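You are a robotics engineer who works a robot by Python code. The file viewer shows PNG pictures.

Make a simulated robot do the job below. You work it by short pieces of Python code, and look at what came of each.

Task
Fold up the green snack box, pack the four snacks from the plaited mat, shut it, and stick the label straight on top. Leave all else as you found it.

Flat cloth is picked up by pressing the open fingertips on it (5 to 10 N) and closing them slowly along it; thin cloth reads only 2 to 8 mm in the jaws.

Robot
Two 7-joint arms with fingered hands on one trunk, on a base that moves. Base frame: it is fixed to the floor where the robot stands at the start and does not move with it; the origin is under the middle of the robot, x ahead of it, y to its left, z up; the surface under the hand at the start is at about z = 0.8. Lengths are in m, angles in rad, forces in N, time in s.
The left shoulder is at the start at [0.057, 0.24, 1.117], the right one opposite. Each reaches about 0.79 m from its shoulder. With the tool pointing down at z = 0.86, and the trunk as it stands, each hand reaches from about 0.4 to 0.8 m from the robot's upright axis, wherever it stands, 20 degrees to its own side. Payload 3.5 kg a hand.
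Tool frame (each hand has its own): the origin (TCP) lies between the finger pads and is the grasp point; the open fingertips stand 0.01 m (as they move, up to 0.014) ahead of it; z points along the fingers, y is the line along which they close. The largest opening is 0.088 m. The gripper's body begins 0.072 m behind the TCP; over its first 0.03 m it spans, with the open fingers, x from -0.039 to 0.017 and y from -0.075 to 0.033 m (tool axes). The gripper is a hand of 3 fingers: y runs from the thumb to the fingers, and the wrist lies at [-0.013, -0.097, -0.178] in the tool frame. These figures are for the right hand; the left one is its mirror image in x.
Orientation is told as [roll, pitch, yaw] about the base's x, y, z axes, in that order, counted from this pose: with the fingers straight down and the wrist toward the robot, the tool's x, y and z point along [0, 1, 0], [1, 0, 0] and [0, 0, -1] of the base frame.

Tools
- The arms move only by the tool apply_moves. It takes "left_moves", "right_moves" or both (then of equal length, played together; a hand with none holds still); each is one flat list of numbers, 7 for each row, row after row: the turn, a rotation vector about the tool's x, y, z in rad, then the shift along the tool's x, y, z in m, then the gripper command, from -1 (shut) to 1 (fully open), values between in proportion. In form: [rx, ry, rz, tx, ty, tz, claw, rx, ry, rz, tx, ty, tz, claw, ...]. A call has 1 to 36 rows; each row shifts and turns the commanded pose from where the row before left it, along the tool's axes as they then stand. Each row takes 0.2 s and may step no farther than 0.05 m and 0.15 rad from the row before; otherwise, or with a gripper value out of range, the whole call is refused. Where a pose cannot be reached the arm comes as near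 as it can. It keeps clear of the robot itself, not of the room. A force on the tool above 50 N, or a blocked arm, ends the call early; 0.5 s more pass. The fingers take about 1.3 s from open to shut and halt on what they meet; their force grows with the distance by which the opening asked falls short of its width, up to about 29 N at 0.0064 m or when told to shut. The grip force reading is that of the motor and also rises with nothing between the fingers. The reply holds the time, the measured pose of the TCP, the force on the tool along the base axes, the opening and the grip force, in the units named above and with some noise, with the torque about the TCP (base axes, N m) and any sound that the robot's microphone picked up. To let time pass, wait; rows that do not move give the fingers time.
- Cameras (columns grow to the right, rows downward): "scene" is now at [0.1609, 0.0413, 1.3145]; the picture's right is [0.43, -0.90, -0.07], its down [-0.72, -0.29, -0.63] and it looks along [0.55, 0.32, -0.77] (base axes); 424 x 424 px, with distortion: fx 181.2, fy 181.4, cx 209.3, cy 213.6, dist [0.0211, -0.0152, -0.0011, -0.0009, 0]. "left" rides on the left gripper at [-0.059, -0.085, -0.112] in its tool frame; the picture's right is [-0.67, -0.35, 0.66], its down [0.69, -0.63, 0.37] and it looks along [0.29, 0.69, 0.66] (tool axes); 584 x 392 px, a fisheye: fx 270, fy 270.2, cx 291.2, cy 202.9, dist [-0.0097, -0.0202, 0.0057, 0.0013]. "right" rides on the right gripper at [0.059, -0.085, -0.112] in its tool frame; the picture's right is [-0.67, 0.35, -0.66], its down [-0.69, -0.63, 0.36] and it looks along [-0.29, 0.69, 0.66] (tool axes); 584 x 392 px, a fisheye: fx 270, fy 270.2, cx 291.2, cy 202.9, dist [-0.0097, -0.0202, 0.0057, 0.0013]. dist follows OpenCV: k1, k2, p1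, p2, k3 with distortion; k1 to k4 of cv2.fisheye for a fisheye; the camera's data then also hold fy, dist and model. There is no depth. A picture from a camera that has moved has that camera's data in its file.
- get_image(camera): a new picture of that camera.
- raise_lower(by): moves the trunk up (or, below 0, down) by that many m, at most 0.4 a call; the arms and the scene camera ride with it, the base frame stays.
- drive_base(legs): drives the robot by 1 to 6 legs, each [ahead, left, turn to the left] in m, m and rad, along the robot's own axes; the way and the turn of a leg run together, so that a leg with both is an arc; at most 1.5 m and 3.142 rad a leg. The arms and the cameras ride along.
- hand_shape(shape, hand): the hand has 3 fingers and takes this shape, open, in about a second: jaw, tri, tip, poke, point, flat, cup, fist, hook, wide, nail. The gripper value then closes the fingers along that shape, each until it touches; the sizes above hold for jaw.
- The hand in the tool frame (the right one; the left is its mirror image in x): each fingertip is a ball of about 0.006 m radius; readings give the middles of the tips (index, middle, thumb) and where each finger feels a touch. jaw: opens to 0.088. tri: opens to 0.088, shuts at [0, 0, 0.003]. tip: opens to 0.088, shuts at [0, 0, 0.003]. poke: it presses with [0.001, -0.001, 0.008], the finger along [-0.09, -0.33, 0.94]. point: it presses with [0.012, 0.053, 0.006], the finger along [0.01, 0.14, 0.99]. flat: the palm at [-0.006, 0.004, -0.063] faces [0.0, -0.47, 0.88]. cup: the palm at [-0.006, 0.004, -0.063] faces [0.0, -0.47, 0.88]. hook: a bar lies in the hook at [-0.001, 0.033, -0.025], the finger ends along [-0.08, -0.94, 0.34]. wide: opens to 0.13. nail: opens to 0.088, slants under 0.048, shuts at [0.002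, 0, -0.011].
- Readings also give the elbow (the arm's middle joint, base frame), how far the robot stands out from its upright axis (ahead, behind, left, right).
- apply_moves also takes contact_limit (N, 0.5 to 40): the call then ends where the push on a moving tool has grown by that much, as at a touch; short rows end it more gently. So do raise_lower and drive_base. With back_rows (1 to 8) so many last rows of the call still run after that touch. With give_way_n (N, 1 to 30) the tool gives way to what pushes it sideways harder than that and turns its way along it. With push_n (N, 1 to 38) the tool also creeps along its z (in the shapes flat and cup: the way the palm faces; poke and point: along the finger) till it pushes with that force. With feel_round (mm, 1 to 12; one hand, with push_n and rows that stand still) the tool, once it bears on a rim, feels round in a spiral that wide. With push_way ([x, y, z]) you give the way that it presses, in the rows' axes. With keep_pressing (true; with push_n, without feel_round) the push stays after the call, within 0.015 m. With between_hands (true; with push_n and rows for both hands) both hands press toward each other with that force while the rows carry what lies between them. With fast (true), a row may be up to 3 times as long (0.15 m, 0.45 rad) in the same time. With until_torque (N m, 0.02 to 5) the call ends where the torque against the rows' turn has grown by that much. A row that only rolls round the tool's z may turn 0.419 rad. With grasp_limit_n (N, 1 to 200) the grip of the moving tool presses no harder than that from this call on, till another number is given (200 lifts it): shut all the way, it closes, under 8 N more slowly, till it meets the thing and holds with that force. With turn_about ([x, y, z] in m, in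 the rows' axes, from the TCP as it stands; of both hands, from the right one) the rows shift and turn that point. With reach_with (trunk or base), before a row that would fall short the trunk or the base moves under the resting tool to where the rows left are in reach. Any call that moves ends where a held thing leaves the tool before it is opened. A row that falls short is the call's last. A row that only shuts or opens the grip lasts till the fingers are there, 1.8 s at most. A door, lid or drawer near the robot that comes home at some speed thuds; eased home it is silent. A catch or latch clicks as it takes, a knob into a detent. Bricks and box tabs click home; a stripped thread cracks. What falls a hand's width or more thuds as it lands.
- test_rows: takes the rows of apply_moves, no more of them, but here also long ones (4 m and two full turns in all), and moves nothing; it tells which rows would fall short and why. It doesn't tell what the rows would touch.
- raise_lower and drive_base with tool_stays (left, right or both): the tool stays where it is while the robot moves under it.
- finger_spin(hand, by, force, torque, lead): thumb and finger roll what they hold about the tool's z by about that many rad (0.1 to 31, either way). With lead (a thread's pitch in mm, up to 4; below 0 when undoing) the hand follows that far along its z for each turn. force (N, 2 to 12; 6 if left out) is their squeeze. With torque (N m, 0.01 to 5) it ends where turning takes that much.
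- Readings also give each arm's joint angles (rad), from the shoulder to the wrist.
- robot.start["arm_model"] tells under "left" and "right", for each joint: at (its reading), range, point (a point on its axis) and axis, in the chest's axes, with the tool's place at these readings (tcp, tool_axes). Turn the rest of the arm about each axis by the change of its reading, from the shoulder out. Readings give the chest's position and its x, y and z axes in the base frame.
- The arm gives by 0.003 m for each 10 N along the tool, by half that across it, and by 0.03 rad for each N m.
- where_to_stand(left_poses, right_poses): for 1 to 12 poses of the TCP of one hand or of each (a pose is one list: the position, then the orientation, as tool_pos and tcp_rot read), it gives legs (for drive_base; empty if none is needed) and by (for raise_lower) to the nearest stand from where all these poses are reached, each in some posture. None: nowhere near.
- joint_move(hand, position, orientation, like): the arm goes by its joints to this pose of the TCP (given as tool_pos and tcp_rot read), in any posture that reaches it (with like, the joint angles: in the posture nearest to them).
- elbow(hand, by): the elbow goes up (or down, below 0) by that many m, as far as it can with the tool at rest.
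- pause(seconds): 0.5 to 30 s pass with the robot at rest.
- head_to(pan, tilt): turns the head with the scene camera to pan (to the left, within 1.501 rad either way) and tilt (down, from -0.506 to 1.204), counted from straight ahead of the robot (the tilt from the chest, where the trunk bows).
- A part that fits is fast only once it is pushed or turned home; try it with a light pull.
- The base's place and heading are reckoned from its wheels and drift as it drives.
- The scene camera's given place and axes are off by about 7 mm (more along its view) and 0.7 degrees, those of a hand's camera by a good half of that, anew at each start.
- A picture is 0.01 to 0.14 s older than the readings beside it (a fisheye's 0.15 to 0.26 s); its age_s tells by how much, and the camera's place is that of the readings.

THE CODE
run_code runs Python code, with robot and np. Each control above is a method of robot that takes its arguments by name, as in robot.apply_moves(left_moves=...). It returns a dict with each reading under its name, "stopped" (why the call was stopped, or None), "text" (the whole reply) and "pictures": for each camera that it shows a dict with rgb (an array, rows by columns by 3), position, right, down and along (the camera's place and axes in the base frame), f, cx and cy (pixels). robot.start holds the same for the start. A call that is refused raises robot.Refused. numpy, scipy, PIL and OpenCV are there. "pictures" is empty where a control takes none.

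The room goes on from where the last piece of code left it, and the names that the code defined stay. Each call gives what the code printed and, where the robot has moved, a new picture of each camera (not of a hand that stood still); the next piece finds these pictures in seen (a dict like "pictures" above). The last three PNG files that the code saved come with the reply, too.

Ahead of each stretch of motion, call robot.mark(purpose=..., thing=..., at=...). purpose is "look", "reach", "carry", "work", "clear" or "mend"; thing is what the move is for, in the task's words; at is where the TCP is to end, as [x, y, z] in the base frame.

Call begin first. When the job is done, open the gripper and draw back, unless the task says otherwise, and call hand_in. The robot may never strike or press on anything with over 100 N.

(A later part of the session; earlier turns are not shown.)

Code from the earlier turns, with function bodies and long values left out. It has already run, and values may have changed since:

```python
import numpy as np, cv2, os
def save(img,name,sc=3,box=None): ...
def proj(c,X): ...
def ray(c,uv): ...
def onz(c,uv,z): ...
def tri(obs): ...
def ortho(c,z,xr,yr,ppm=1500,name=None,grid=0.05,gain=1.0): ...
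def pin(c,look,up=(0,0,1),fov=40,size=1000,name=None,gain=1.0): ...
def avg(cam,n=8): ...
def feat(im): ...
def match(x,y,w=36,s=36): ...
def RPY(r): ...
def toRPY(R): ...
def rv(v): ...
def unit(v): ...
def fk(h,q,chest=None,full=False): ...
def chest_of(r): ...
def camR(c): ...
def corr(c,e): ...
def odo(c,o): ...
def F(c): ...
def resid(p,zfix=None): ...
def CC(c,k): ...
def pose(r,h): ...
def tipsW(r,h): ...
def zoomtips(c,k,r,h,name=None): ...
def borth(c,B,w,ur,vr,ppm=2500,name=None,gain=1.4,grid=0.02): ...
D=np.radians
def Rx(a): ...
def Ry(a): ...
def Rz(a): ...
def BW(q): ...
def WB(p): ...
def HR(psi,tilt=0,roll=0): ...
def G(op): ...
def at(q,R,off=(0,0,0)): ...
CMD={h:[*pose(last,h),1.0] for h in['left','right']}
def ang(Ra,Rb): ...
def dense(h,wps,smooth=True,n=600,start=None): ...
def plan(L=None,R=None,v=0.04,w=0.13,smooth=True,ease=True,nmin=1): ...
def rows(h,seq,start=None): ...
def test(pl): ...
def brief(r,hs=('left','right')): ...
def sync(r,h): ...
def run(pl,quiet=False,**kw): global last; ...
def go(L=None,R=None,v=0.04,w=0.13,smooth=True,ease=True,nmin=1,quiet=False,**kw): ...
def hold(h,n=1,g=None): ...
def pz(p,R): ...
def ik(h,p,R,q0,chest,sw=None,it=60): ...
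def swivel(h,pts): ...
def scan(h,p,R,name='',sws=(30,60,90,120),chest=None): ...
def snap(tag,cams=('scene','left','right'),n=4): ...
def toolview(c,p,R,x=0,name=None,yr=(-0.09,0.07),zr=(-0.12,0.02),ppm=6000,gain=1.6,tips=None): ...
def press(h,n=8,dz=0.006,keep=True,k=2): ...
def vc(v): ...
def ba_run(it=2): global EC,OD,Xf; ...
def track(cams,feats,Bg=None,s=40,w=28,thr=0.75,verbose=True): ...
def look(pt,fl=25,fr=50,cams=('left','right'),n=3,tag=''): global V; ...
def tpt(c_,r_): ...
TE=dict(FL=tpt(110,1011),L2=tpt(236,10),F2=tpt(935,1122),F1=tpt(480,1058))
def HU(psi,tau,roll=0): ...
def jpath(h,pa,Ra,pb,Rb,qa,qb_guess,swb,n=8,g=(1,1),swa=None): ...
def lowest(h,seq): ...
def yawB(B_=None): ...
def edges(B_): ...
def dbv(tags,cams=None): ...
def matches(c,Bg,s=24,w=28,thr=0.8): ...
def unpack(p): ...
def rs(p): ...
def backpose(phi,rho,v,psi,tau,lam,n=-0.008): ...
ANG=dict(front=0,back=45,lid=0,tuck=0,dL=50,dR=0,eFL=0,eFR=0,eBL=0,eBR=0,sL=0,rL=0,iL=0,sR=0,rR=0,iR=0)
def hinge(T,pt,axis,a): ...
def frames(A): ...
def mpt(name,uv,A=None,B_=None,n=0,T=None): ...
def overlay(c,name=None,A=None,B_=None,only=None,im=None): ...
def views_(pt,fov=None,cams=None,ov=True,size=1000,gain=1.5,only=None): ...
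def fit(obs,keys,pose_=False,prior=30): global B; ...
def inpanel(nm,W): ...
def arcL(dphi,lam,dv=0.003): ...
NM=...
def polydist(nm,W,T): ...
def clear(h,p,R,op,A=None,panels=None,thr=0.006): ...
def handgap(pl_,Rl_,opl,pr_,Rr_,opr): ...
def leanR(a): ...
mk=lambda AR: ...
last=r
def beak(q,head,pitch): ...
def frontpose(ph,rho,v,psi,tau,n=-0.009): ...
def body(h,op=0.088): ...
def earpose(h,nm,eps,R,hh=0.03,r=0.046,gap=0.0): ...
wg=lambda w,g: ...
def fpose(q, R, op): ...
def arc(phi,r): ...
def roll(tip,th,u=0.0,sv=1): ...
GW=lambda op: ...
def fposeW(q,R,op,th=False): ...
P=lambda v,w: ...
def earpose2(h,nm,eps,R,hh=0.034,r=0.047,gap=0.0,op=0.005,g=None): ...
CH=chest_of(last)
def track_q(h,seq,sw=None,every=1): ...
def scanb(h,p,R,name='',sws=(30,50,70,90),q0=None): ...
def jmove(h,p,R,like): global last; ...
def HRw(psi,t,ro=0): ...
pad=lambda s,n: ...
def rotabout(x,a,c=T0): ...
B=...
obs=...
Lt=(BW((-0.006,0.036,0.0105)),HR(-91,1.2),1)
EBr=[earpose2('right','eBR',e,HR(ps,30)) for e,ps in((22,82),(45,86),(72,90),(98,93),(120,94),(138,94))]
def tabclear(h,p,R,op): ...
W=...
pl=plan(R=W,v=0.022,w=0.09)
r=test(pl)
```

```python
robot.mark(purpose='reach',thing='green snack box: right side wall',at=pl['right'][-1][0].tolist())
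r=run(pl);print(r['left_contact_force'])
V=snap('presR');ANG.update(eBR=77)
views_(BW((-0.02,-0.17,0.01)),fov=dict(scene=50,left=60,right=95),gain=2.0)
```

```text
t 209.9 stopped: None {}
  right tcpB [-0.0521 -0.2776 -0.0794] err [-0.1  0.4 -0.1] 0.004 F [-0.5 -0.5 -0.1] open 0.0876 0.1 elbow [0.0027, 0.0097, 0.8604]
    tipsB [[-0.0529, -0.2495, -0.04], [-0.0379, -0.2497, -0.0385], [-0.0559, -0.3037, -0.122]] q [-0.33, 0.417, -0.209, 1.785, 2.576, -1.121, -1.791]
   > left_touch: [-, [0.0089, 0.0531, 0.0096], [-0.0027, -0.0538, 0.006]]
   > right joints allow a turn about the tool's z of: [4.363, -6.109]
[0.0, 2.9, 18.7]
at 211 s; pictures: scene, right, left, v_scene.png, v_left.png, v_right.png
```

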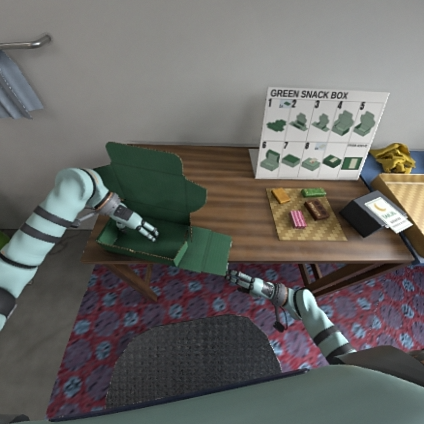

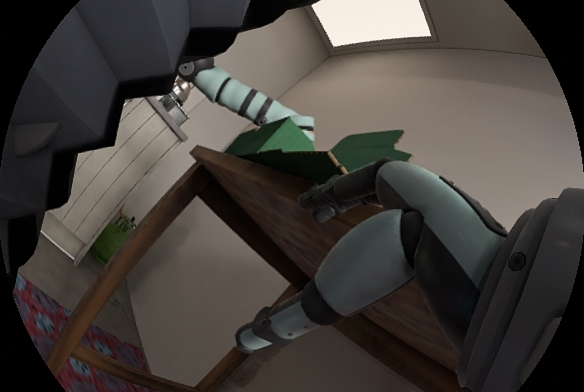

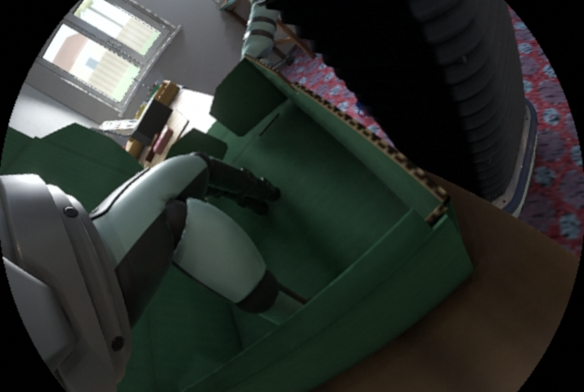

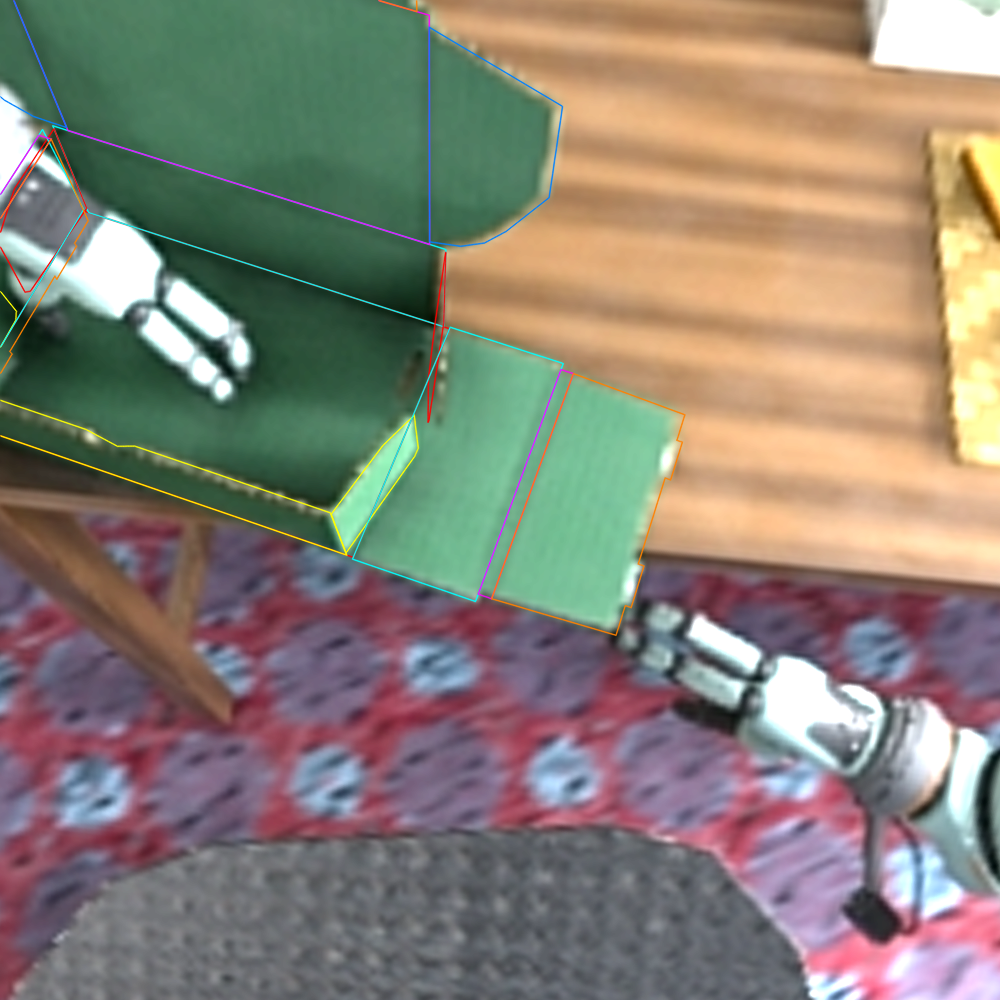

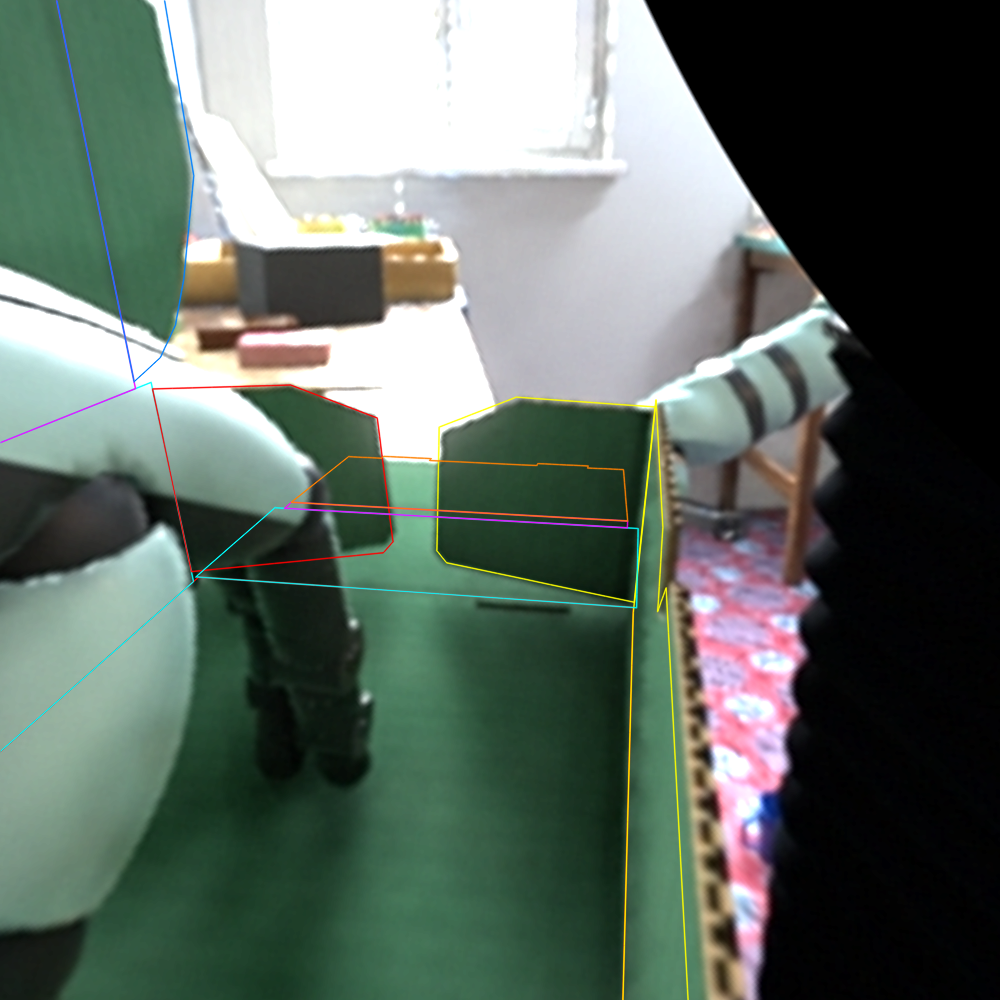

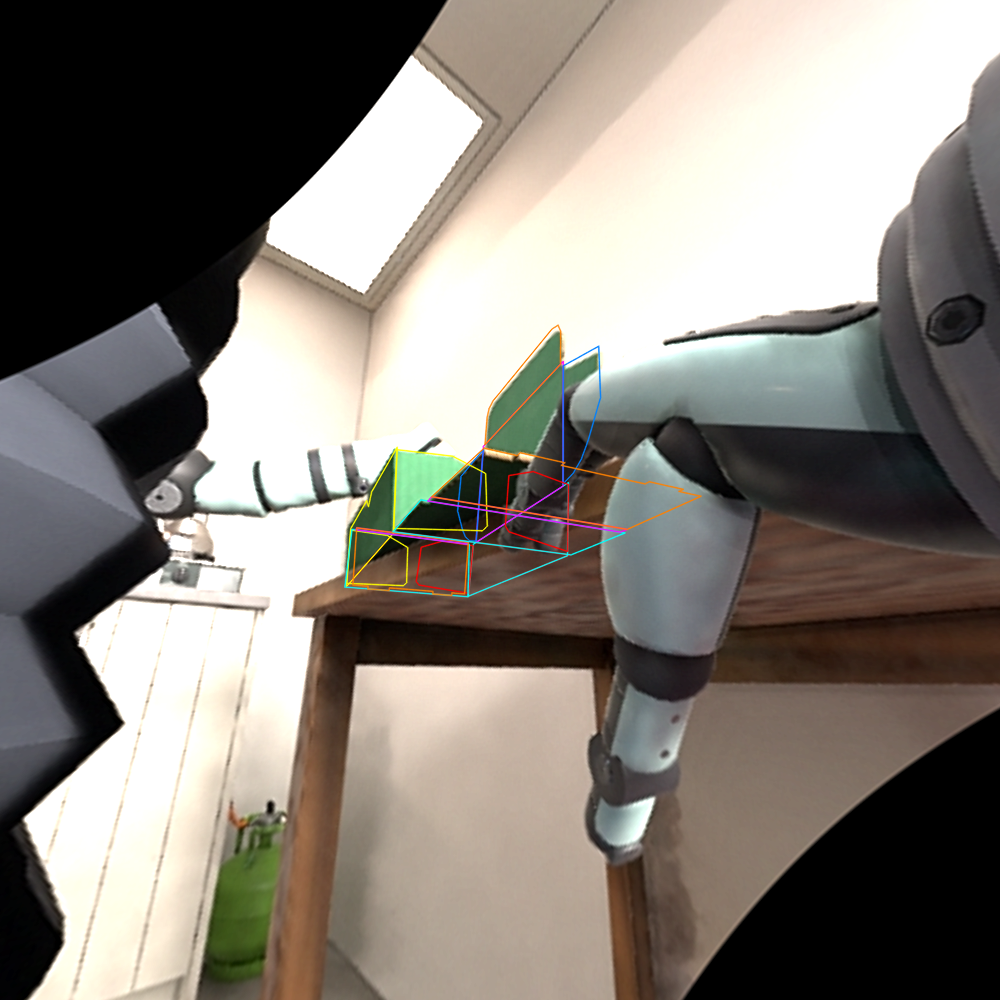

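```python
ANG.update(eBR=74)
def arcR(phi,r,u): return (u,-(0.11+r*np.cos(D(phi))),r*np.sin(D(phi)))
W=[fposeW((-0.048,-0.229,-0.037),HR(82,58),0.088)]+[fposeW(arcR(ph,r_,u),HR(ps,t),0.088) for ph,r_,u,ps,t in((-10,0.117,-0.048,82,58),(5,0.115,-0.048,82,58),(20,0.114,-0.047,83,57),(36,0.112,-0.042,85,54),(54,0.109,-0.028,87,49))]
pl=plan(R=W,v=0.015,w=0.08)
for p,R,g in pl['right']: print(np.round(WB(p+R@[0,0.05,0.002]),3),tabclear('right',p,R,0.088))
r=robot.test_rows(right_moves=rows('right',pl['right']));print(r['text'])
if 'every row is in reach' in r['text']:
    robot.mark(purpose='work',thing='green snack box: right side wall',at=pl['right'][-1][0].tolist())
    r=run(pl);print(r['left_contact_force'])
    V=snap('sR55');ANG.update(sR=52,rR=8,iR=7,eFR=82,eBR=82)
    views_(BW((0.0,-0.13,0.04)),fov=dict(scene=45,left=60,right=85),gain=2.0)
```

```text
[-0.048 -0.244 -0.038] mid 15
[-0.048 -0.231 -0.037] mid 12
[-0.048 -0.226 -0.025] mid 11
[-0.048 -0.225 -0.012] mid 11
[-0.048 -0.225  0.002] mid 11
[-0.048 -0.224  0.016] mid 18
[-0.048 -0.22   0.029] mid 28
[-0.047 -0.216  0.042] flange 33
[-0.045 -0.209  0.054] thumb 32
[-0.042 -0.201  0.065] thumb 28
[-0.038 -0.192  0.074] thumb 21
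[-0.033 -0.182  0.083] thumb 16
[-0.03  -0.177  0.087] thumb 14
[-0.028 -0.174  0.088] thumb 14
every row is in reach
right fingertips at the last pose, as now bent (base frame): [[0.4, 0.321, 0.887], [0.414, 0.317, 0.888], [0.377, 0.259, 0.815]]
t 216.5 stopped: None {}
  right tcpB [-0.0315 -0.2097  0.0519] err [-2.1 -0.7  0.1] 0.003 F [-0.6 -2.1  0. ] open 0.0883 0.1 elbow [0.1017, -0.0864, 0.8981]
    tipsB [[-0.0356, -0.1754, 0.0882], [-0.0209, -0.175, 0.0875], [-0.0339, -0.2424, 0.0127]] q [-0.033, 0.803, -0.433, 2.293, 1.897, -0.478, -1.061]
   > left_touch: [-, [0.0082, 0.0514, 0.0093], [-0.0031, -0.0541, 0.0055]]
   > right_touch: [-, [-0.007, 0.0515, 0.0087], -]
   > right joints allow a turn about the tool's z of: [0.175, -3.316]
[-1.1, 1.8, 18.2]
at 218 s; pictures: scene, right, v_scene.png, v_left.png, v_right.png
```

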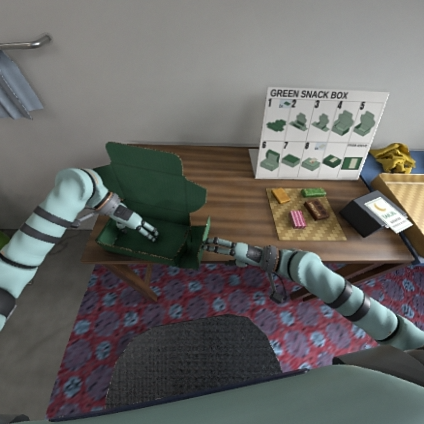

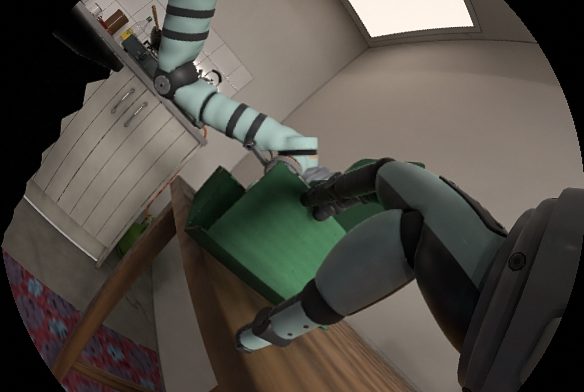

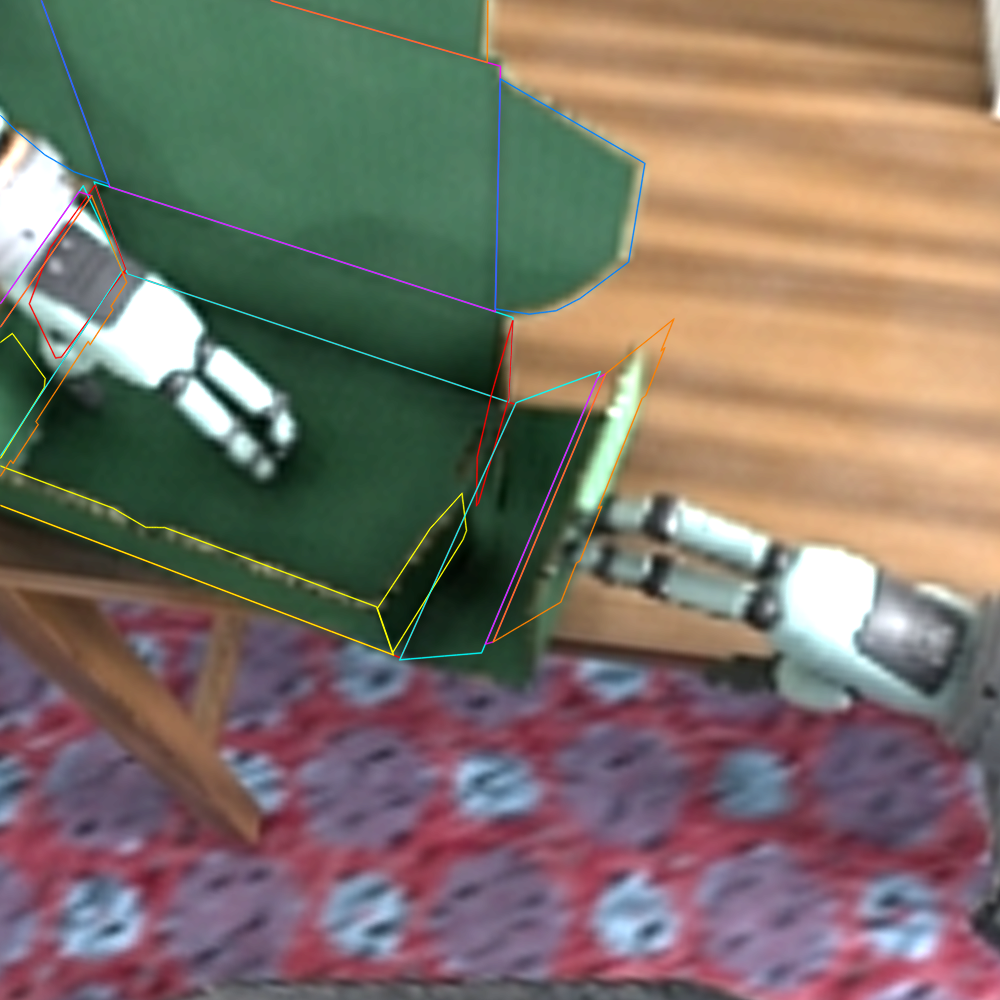

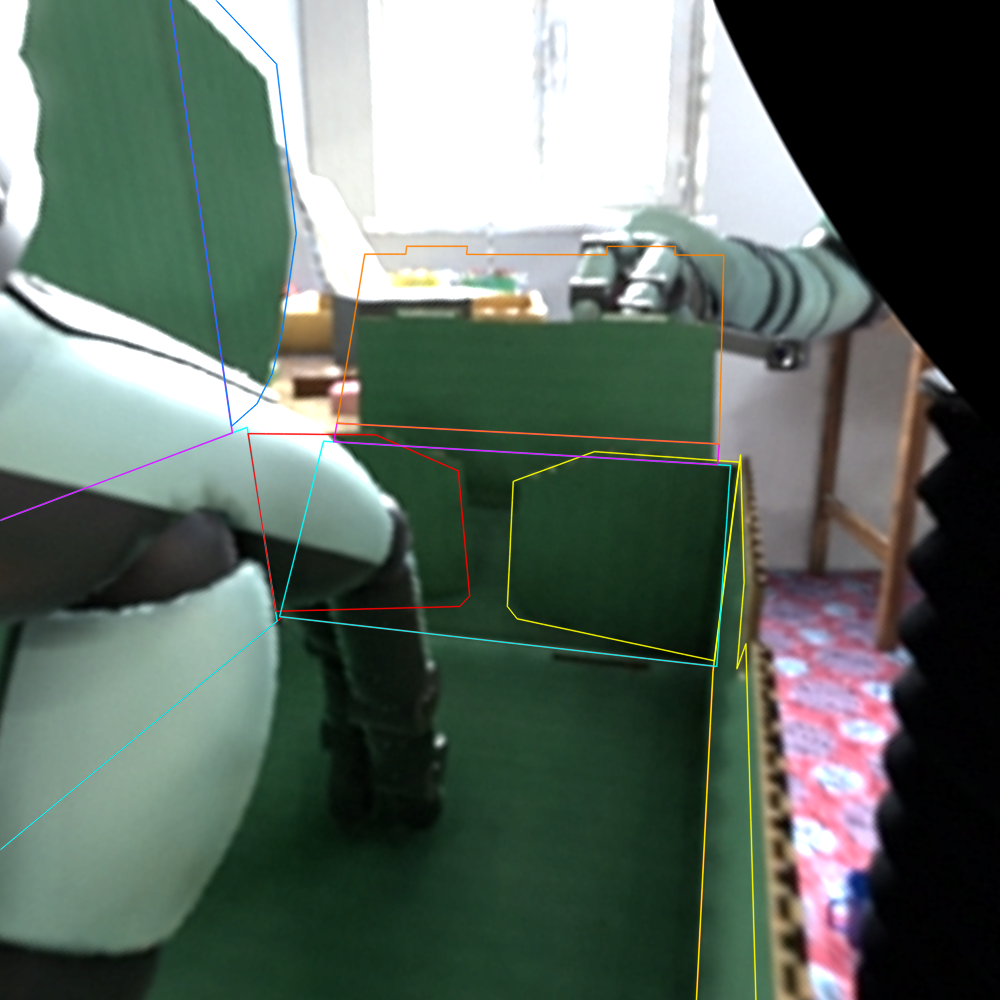

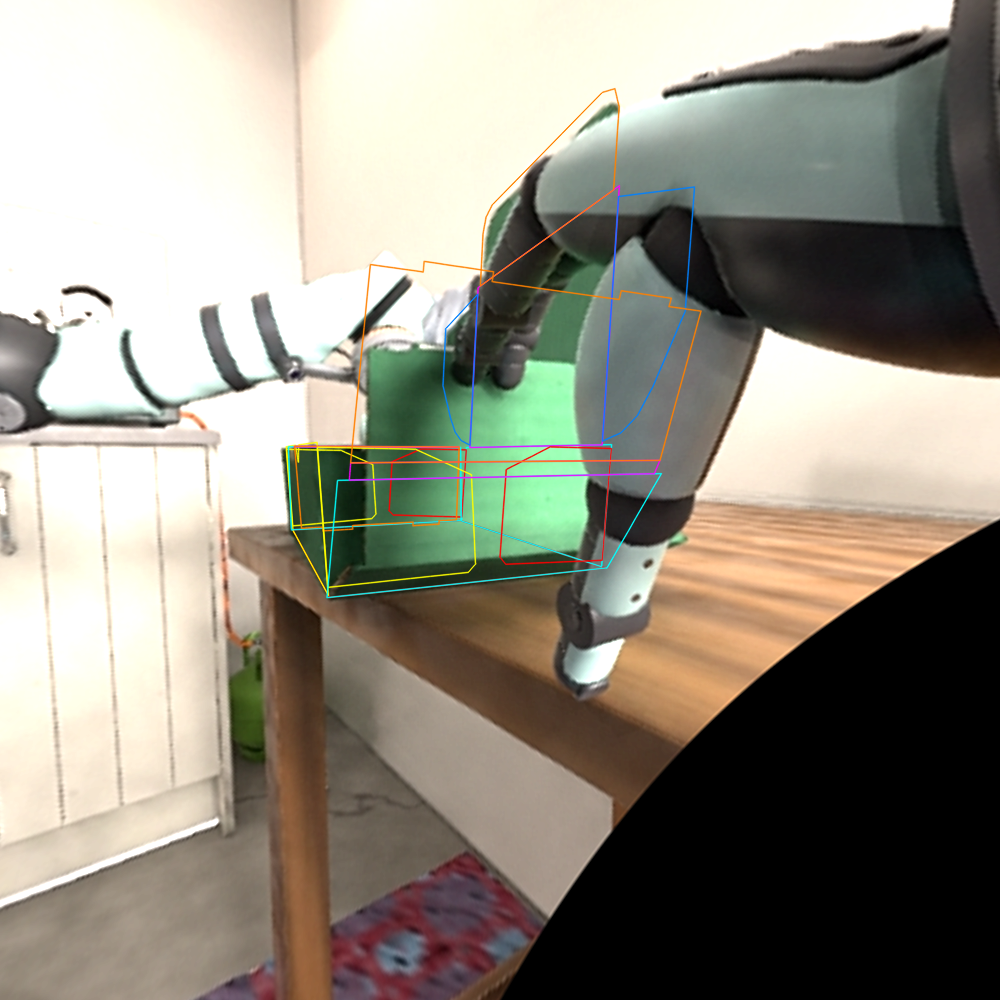

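```python
ANG.update(sR=25,rR=36,iR=36,eFR=77,eBR=74)
obs=[('right','iR',(-0.064,-0.2455),(370,349)),('right','sR',(-0.071,-0.175),(353,568)),('right','sR',(0.071,-0.175),(686,538)),('left','iR',(0.064,-0.2455),(357,319)),('left','iR',(-0.064,-0.2455),(716,324)),('scene','iR',(0.064,-0.2455),(638,350)),('scene','sR',(-0.071,-0.175),(525,688))]
fit(obs,['sR','rR','iR'],prior=15)
views_(BW((0.0,-0.13,0.04)),fov=dict(scene=35,left=45,right=65),gain=2.6)
for s in (1.5,5,1.5):
    r=robot.pause(seconds=s);print(r['time'],np.round(np.array(r['right_contact_force'])@B[1],2),[l for l in r['text'].split('\n') if 'mean' in l])
```

```text
{'sR': np.float64(22.2), 'rR': np.float64(30.8), 'iR': np.float64(43.3)} [0.4939 0.4723 0.802 ] -21.28 res mm [1.9 1.5 2.6 0.7 1.1 3.5 1.5]
221.3 [ 0.1  -1.36  0.1 ] ['left_mean force: [0.34, 3.02, 18.51]', 'right_mean force: [-0.5, -1.69, 0.46]']
226.4 [-0.28 -2.04 -0.3 ] ['left_mean force: [0.41, 3.03, 18.62]', 'right_mean force: [-0.5, -1.39, -0.05]']
227.9 [ 1.09 -0.86  0.1 ] ['left_mean force: [0.31, 2.95, 18.46]', 'right_mean force: [-0.49, -1.39, 0.15]']
at 228 s; pictures: scene, v_scene.png, v_left.png, v_right.png
```

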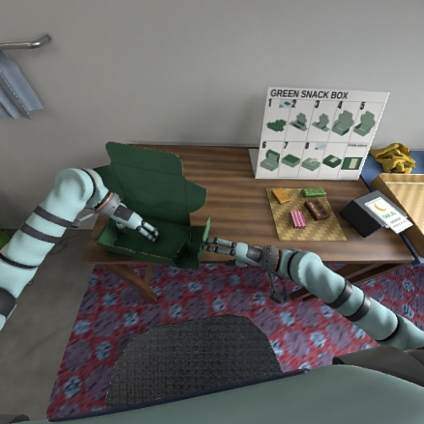

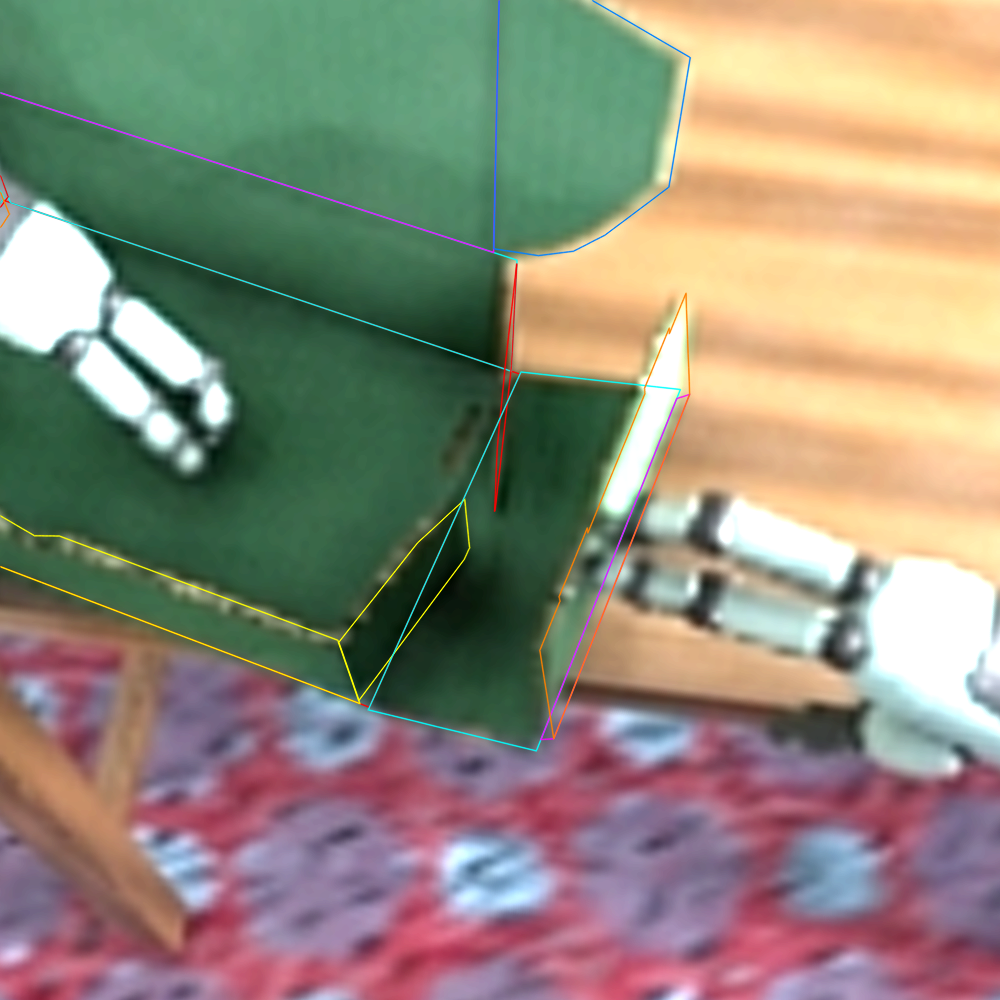

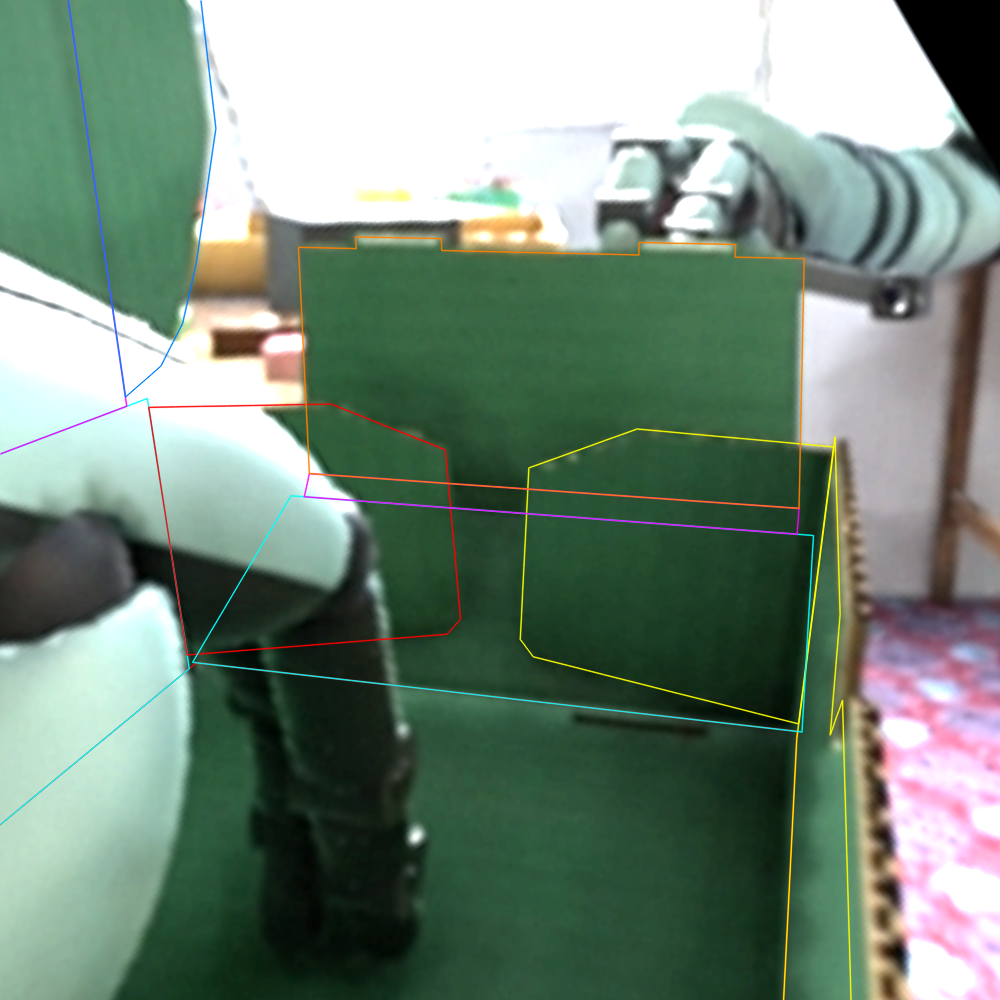

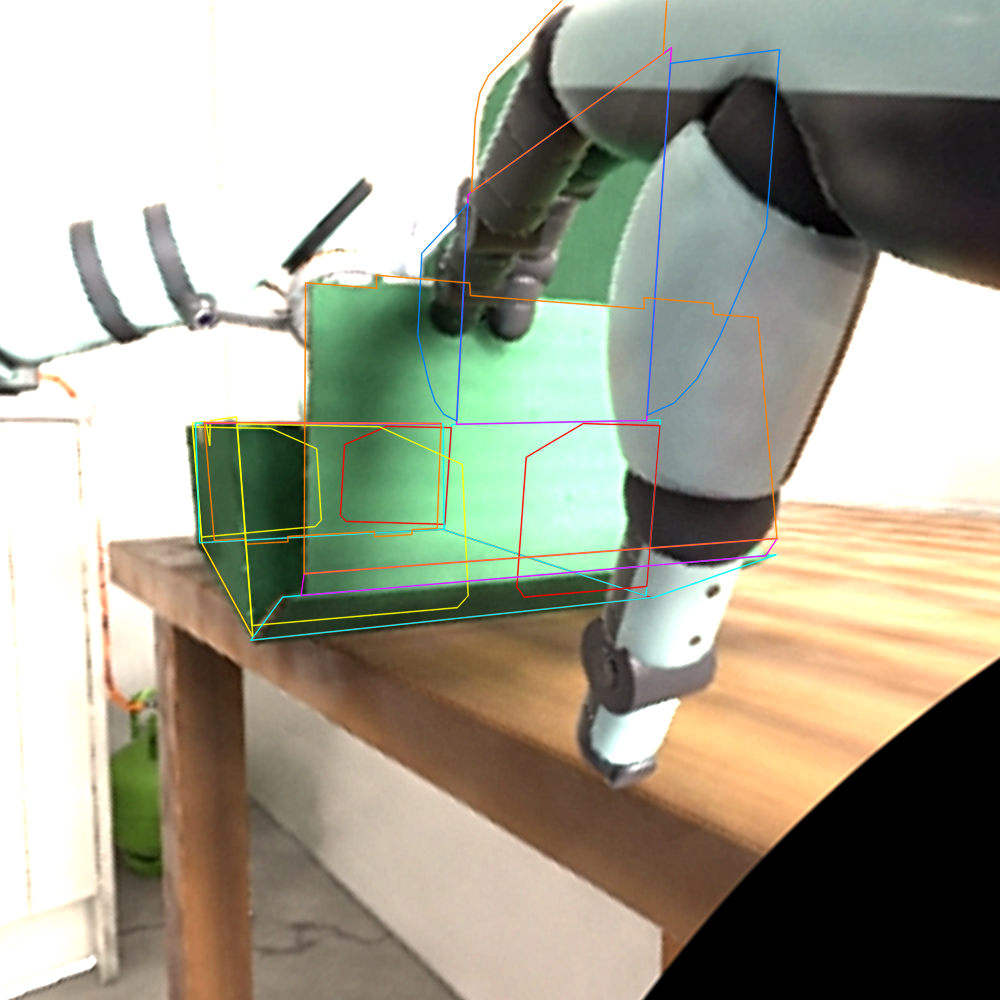

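```python
def LT(tv,fv,fw,dl=0.0035,u=0.0,op=None):
    d=np.array([tv-fv,fw-0.006]);op_=min(np.linalg.norm(d)-0.0125,0.088) if op is None else op
    t=np.degrees(np.arctan2(d[1],d[0]))+1.0;R=HR(-90,t)
    return (at((u,tv,0.006-dl),R,(0,-(op_/2+0.006),0.001)),R,G(op_))
def LTt(tv,t,dl=0.0035,u=0.0,op=0.088):
    R=HR(-90,t);return (at((u,tv,0.006-dl),R,(0,-(op/2+0.006),0.001)),R,G(op))
Wl=[LTt(0.078,5,u=-0.005),LTt(0.04,14,u=-0.003),LTt(0.0,28),LTt(-0.025,34),LTt(-0.058,33)]
pl=plan(L=Wl,v=0.014,w=0.07)
for p,R,g in pl['left']:
    P_,r_=body('left',0.088);Wb=WB(p+P_@R.T+[0,0,0.0035]);print(np.round(Wb[2],3),np.round(Wb[1],3),clear('left',p+[0,0,0.0035],R,0.088,None,['front','back','lid','dL','rL','iL','eFR','eBR','iR'],0.008))
track_q('left',pl['left'],None,4)
r=test(pl)
```

```text
[-0.005  0.084  0.004] [ 0.003 -0.017  0.007] []
[-0.005  0.074  0.006] [ 0.004 -0.025  0.015] []
[-0.004  0.061  0.006] [ 0.005 -0.038  0.02 ] []
[-0.003  0.048  0.006] [ 0.006 -0.05   0.025] []
[-0.003  0.035  0.006] [ 0.006 -0.062  0.031] []
[-0.002  0.025  0.006] [ 0.007 -0.07   0.037] []
[-0.001  0.016  0.006] [ 0.008 -0.077  0.043] []
[-0.     0.005  0.006] [ 0.009 -0.085  0.049] ['cam/rL 8']
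[ 0.    -0.008  0.006] [ 0.009 -0.096  0.055] ['cam/front 4', 'cam/rL 6', 'cam/iL 6']
[ 0.    -0.022  0.006] [ 0.009 -0.107  0.06 ] ['cam/front -1']
[ 0.    -0.035  0.006] [ 0.009 -0.12   0.06 ] ['cam/front -1', 'idx/eFR 4', 'mid/eBR 3']
[ 0.    -0.048  0.006] [ 0.009 -0.133  0.059] ['cam/front -1', 'idx/eFR 7', 'mid/eBR 3']
[-0.    -0.055  0.006] [ 0.009 -0.14   0.059] ['cam/front -1']
[ 0.    -0.058  0.006] [ 0.009 -0.143  0.059] ['cam/front -0']
0 [-0.006  0.034  0.004] e0.000 [ 0.73  0.63 -0.44  1.66  2.15 -2.   -0.54] wr [0.55 0.6  0.98] elb [0.31 0.75 0.92]
4 [-0.003 -0.013  0.017] e0.000 [ 0.69  0.55 -0.39  1.64  2.23 -1.93 -0.58] wr [0.55 0.59 0.96] elb [0.31 0.73 0.9 ]
8 [ 0.    -0.051  0.029] e0.000 [ 0.65  0.45 -0.34  1.57  2.35 -1.89 -0.67] wr [0.55 0.58 0.94] elb [0.3  0.7  0.88]
12 [-0.    -0.096  0.031] e0.000 [ 0.62  0.36 -0.37  1.61  2.27 -1.82 -0.66] wr [0.54 0.54 0.93] elb [0.29 0.68 0.87]
13 [ 0.    -0.099  0.031] e0.000 [ 0.62  0.36 -0.37  1.61  2.26 -1.82 -0.65] wr [0.53 0.54 0.93] elb [0.29 0.68 0.87]
every row is in reach
left fingertips at the last pose, as now bent (base frame): [[0.438, 0.341, 0.857], [0.451, 0.336, 0.856], [0.473, 0.417, 0.805]]
at 230 s; pictures: scene
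```

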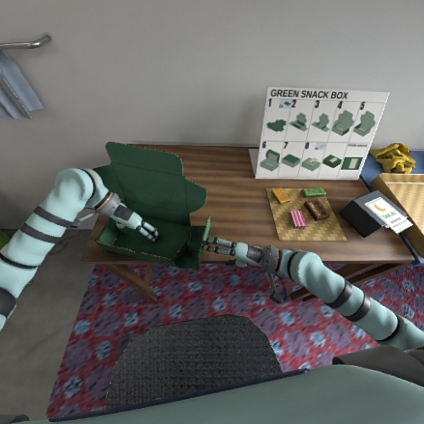

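```python
def LTr(tv,t,ro,dl=0.0035,u=0.0,op=0.088):
    R=B[1]@Ry(ro)@B[1].T@HR(-90,t);return (at((u,tv,0.006-dl),R,(0,-(op/2+0.006),0.001)),R,G(op))
def armclear(h,seq,sw=None):
    q=np.array(last[h+'_joint angles']);o=[]
    E=np.array([BW(x) for x in [(-0.074,v,0.066) for v in np.linspace(-0.11,0.11,23)]+[(u,0.108,0.067) for u in np.linspace(-0.07,0.07,15)]])
    for p,R,g in seq:
        q,e,pts=ik(h,p,R,q,CH,None if sw is None else D(sw));a,b=pts[3],pts[5];t=np.clip((E-a)@(b-a)/((b-a)@(b-a)),0,1)
        o.append(round(np.linalg.norm(E-(a+t[:,None]*(b-a)),axis=1).min(),3))
    return o
Wl=[LTr(0.078,5,0,u=-0.005),LTr(0.04,13,1.5,u=-0.004),LTr(0.0,25,3.5,u=-0.003),LTr(-0.028,32.5,4,u=-0.003),LTr(-0.057,32.5,4,u=-0.003)]
pl=plan(L=Wl,v=0.014,w=0.07)
for p,R,g in pl['left']:
    P_,r_=body('left',0.088);Wb=WB(p+P_@R.T+[0,0,0.0035]);print(np.round(Wb[0],3),np.round(Wb[1],3),clear('left',p+[0,0,0.0035],R,0.088,None,['front','back','lid','dL','rL','iL','eFR','eBR','iR'],0.008))
print(armclear('left',pl['left']),np.degrees(swivel('left',fk('left',np.array(last['left_joint angles']),CH,True)[2])));print(armclear('left',pl['left'],48))
```

```text
[-0.011 -0.016  0.008] [ 0.003 -0.017  0.007] []
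[-0.01  -0.026  0.016] [ 0.004 -0.026  0.015] []
[-0.009 -0.039  0.021] [ 0.005 -0.039  0.02 ] []
[-0.009 -0.052  0.025] [ 0.005 -0.052  0.024] []
[-0.008 -0.064  0.031] [ 0.006 -0.065  0.03 ] []
[-0.007 -0.075  0.037] [ 0.007 -0.075  0.036] []
[-0.006 -0.084  0.044] [ 0.008 -0.085  0.042] []
[-0.005 -0.095  0.05 ] [ 0.009 -0.095  0.048] []
[-0.005 -0.106  0.056] [ 0.009 -0.106  0.055] []
[-0.004 -0.118  0.059] [ 0.01  -0.118  0.057] ['cam/front 5', 'idx/eFR 4', 'mid/eBR 1']
[-0.004 -0.131  0.059] [ 0.01  -0.132  0.057] ['cam/front 5', 'idx/eFR 6', 'mid/eBR 1']
[-0.004 -0.139  0.059] [ 0.01  -0.139  0.057] ['cam/front 5', 'mid/eBR 8']
[-0.004 -0.142  0.059] [ 0.01  -0.142  0.057] ['cam/front 5']
[np.float64(0.103), np.float64(0.1), np.float64(0.095), np.float64(0.088), np.float64(0.082), np.float64(0.075), np.float64(0.068), np.float64(0.06), np.float64(0.051), np.float64(0.044), np.float64(0.043), np.float64(0.042), np.float64(0.042)] 48.29544637194918
[np.float64(0.103), np.float64(0.102), np.float64(0.097), np.float64(0.092), np.float64(0.087), np.float64(0.082), np.float64(0.076), np.float64(0.069), np.float64(0.062), np.float64(0.055), np.float64(0.052), np.float64(0.052), np.float64(0.052)]
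at 230 s; pictures: none, as the robot has not moved
```

```python
robot.mark(purpose='mend',thing='green snack box: right ears',at=pl['left'][-1][0].tolist())
r=run(pl);brief(r,('right',))
V=snap('overears')
views_(BW((0.0,-0.12,0.04)),fov=dict(scene=35,left=60,right=65),gain=2.6)
```

```text
t 233.3 stopped: None {}
  left tcpB [-0.0016 -0.0966  0.0325] err [0.3 2.  2.4] 0.015 F [0.8 4.2 8.2] open 0.076 0.1 elbow [0.2948, 0.6835, 0.8759]
    tipsB [[-0.0044, -0.1401, 0.0575], [0.0095, -0.1409, 0.054], [-0.0037, -0.0582, 0.0085]] q [0.651, 0.382, -0.396, 1.607, 2.279, -1.819, -0.578]
   > left_touch: [-, [0.0127, 0.0531, 0.0076], [-0.0029, -0.0489, 0.0069]]
   > right_touch: [-, [-0.0059, 0.053, 0.0102], -]
   > left joints allow a turn about the tool's z of: [3.491, -2.443]
t 233.3 stopped: None {}
  right tcpB [-0.03   -0.2096  0.0518] err [-0.7 -1.2  0. ] 0.002 F [ 0.1 -1.4  0.1] open 0.0882 0.1 elbow [0.1017, -0.0864, 0.8981]
    tipsB [[-0.034, -0.1753, 0.0881], [-0.0174, -0.1742, 0.0866], [-0.0312, -0.2417, 0.0119]] q [-0.035, 0.803, -0.431, 2.297, 1.897, -0.476, -1.061]
   > left_touch: [-, [0.0127, 0.0531, 0.0076], [-0.0029, -0.0489, 0.0069]]
   > right_touch: [-, [-0.0059, 0.053, 0.0102], -]
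   > left joints allow a turn about the tool's z of: [3.491, -2.443]
at 234 s; pictures: scene, left, v_scene.png, v_left.png, v_right.png
```

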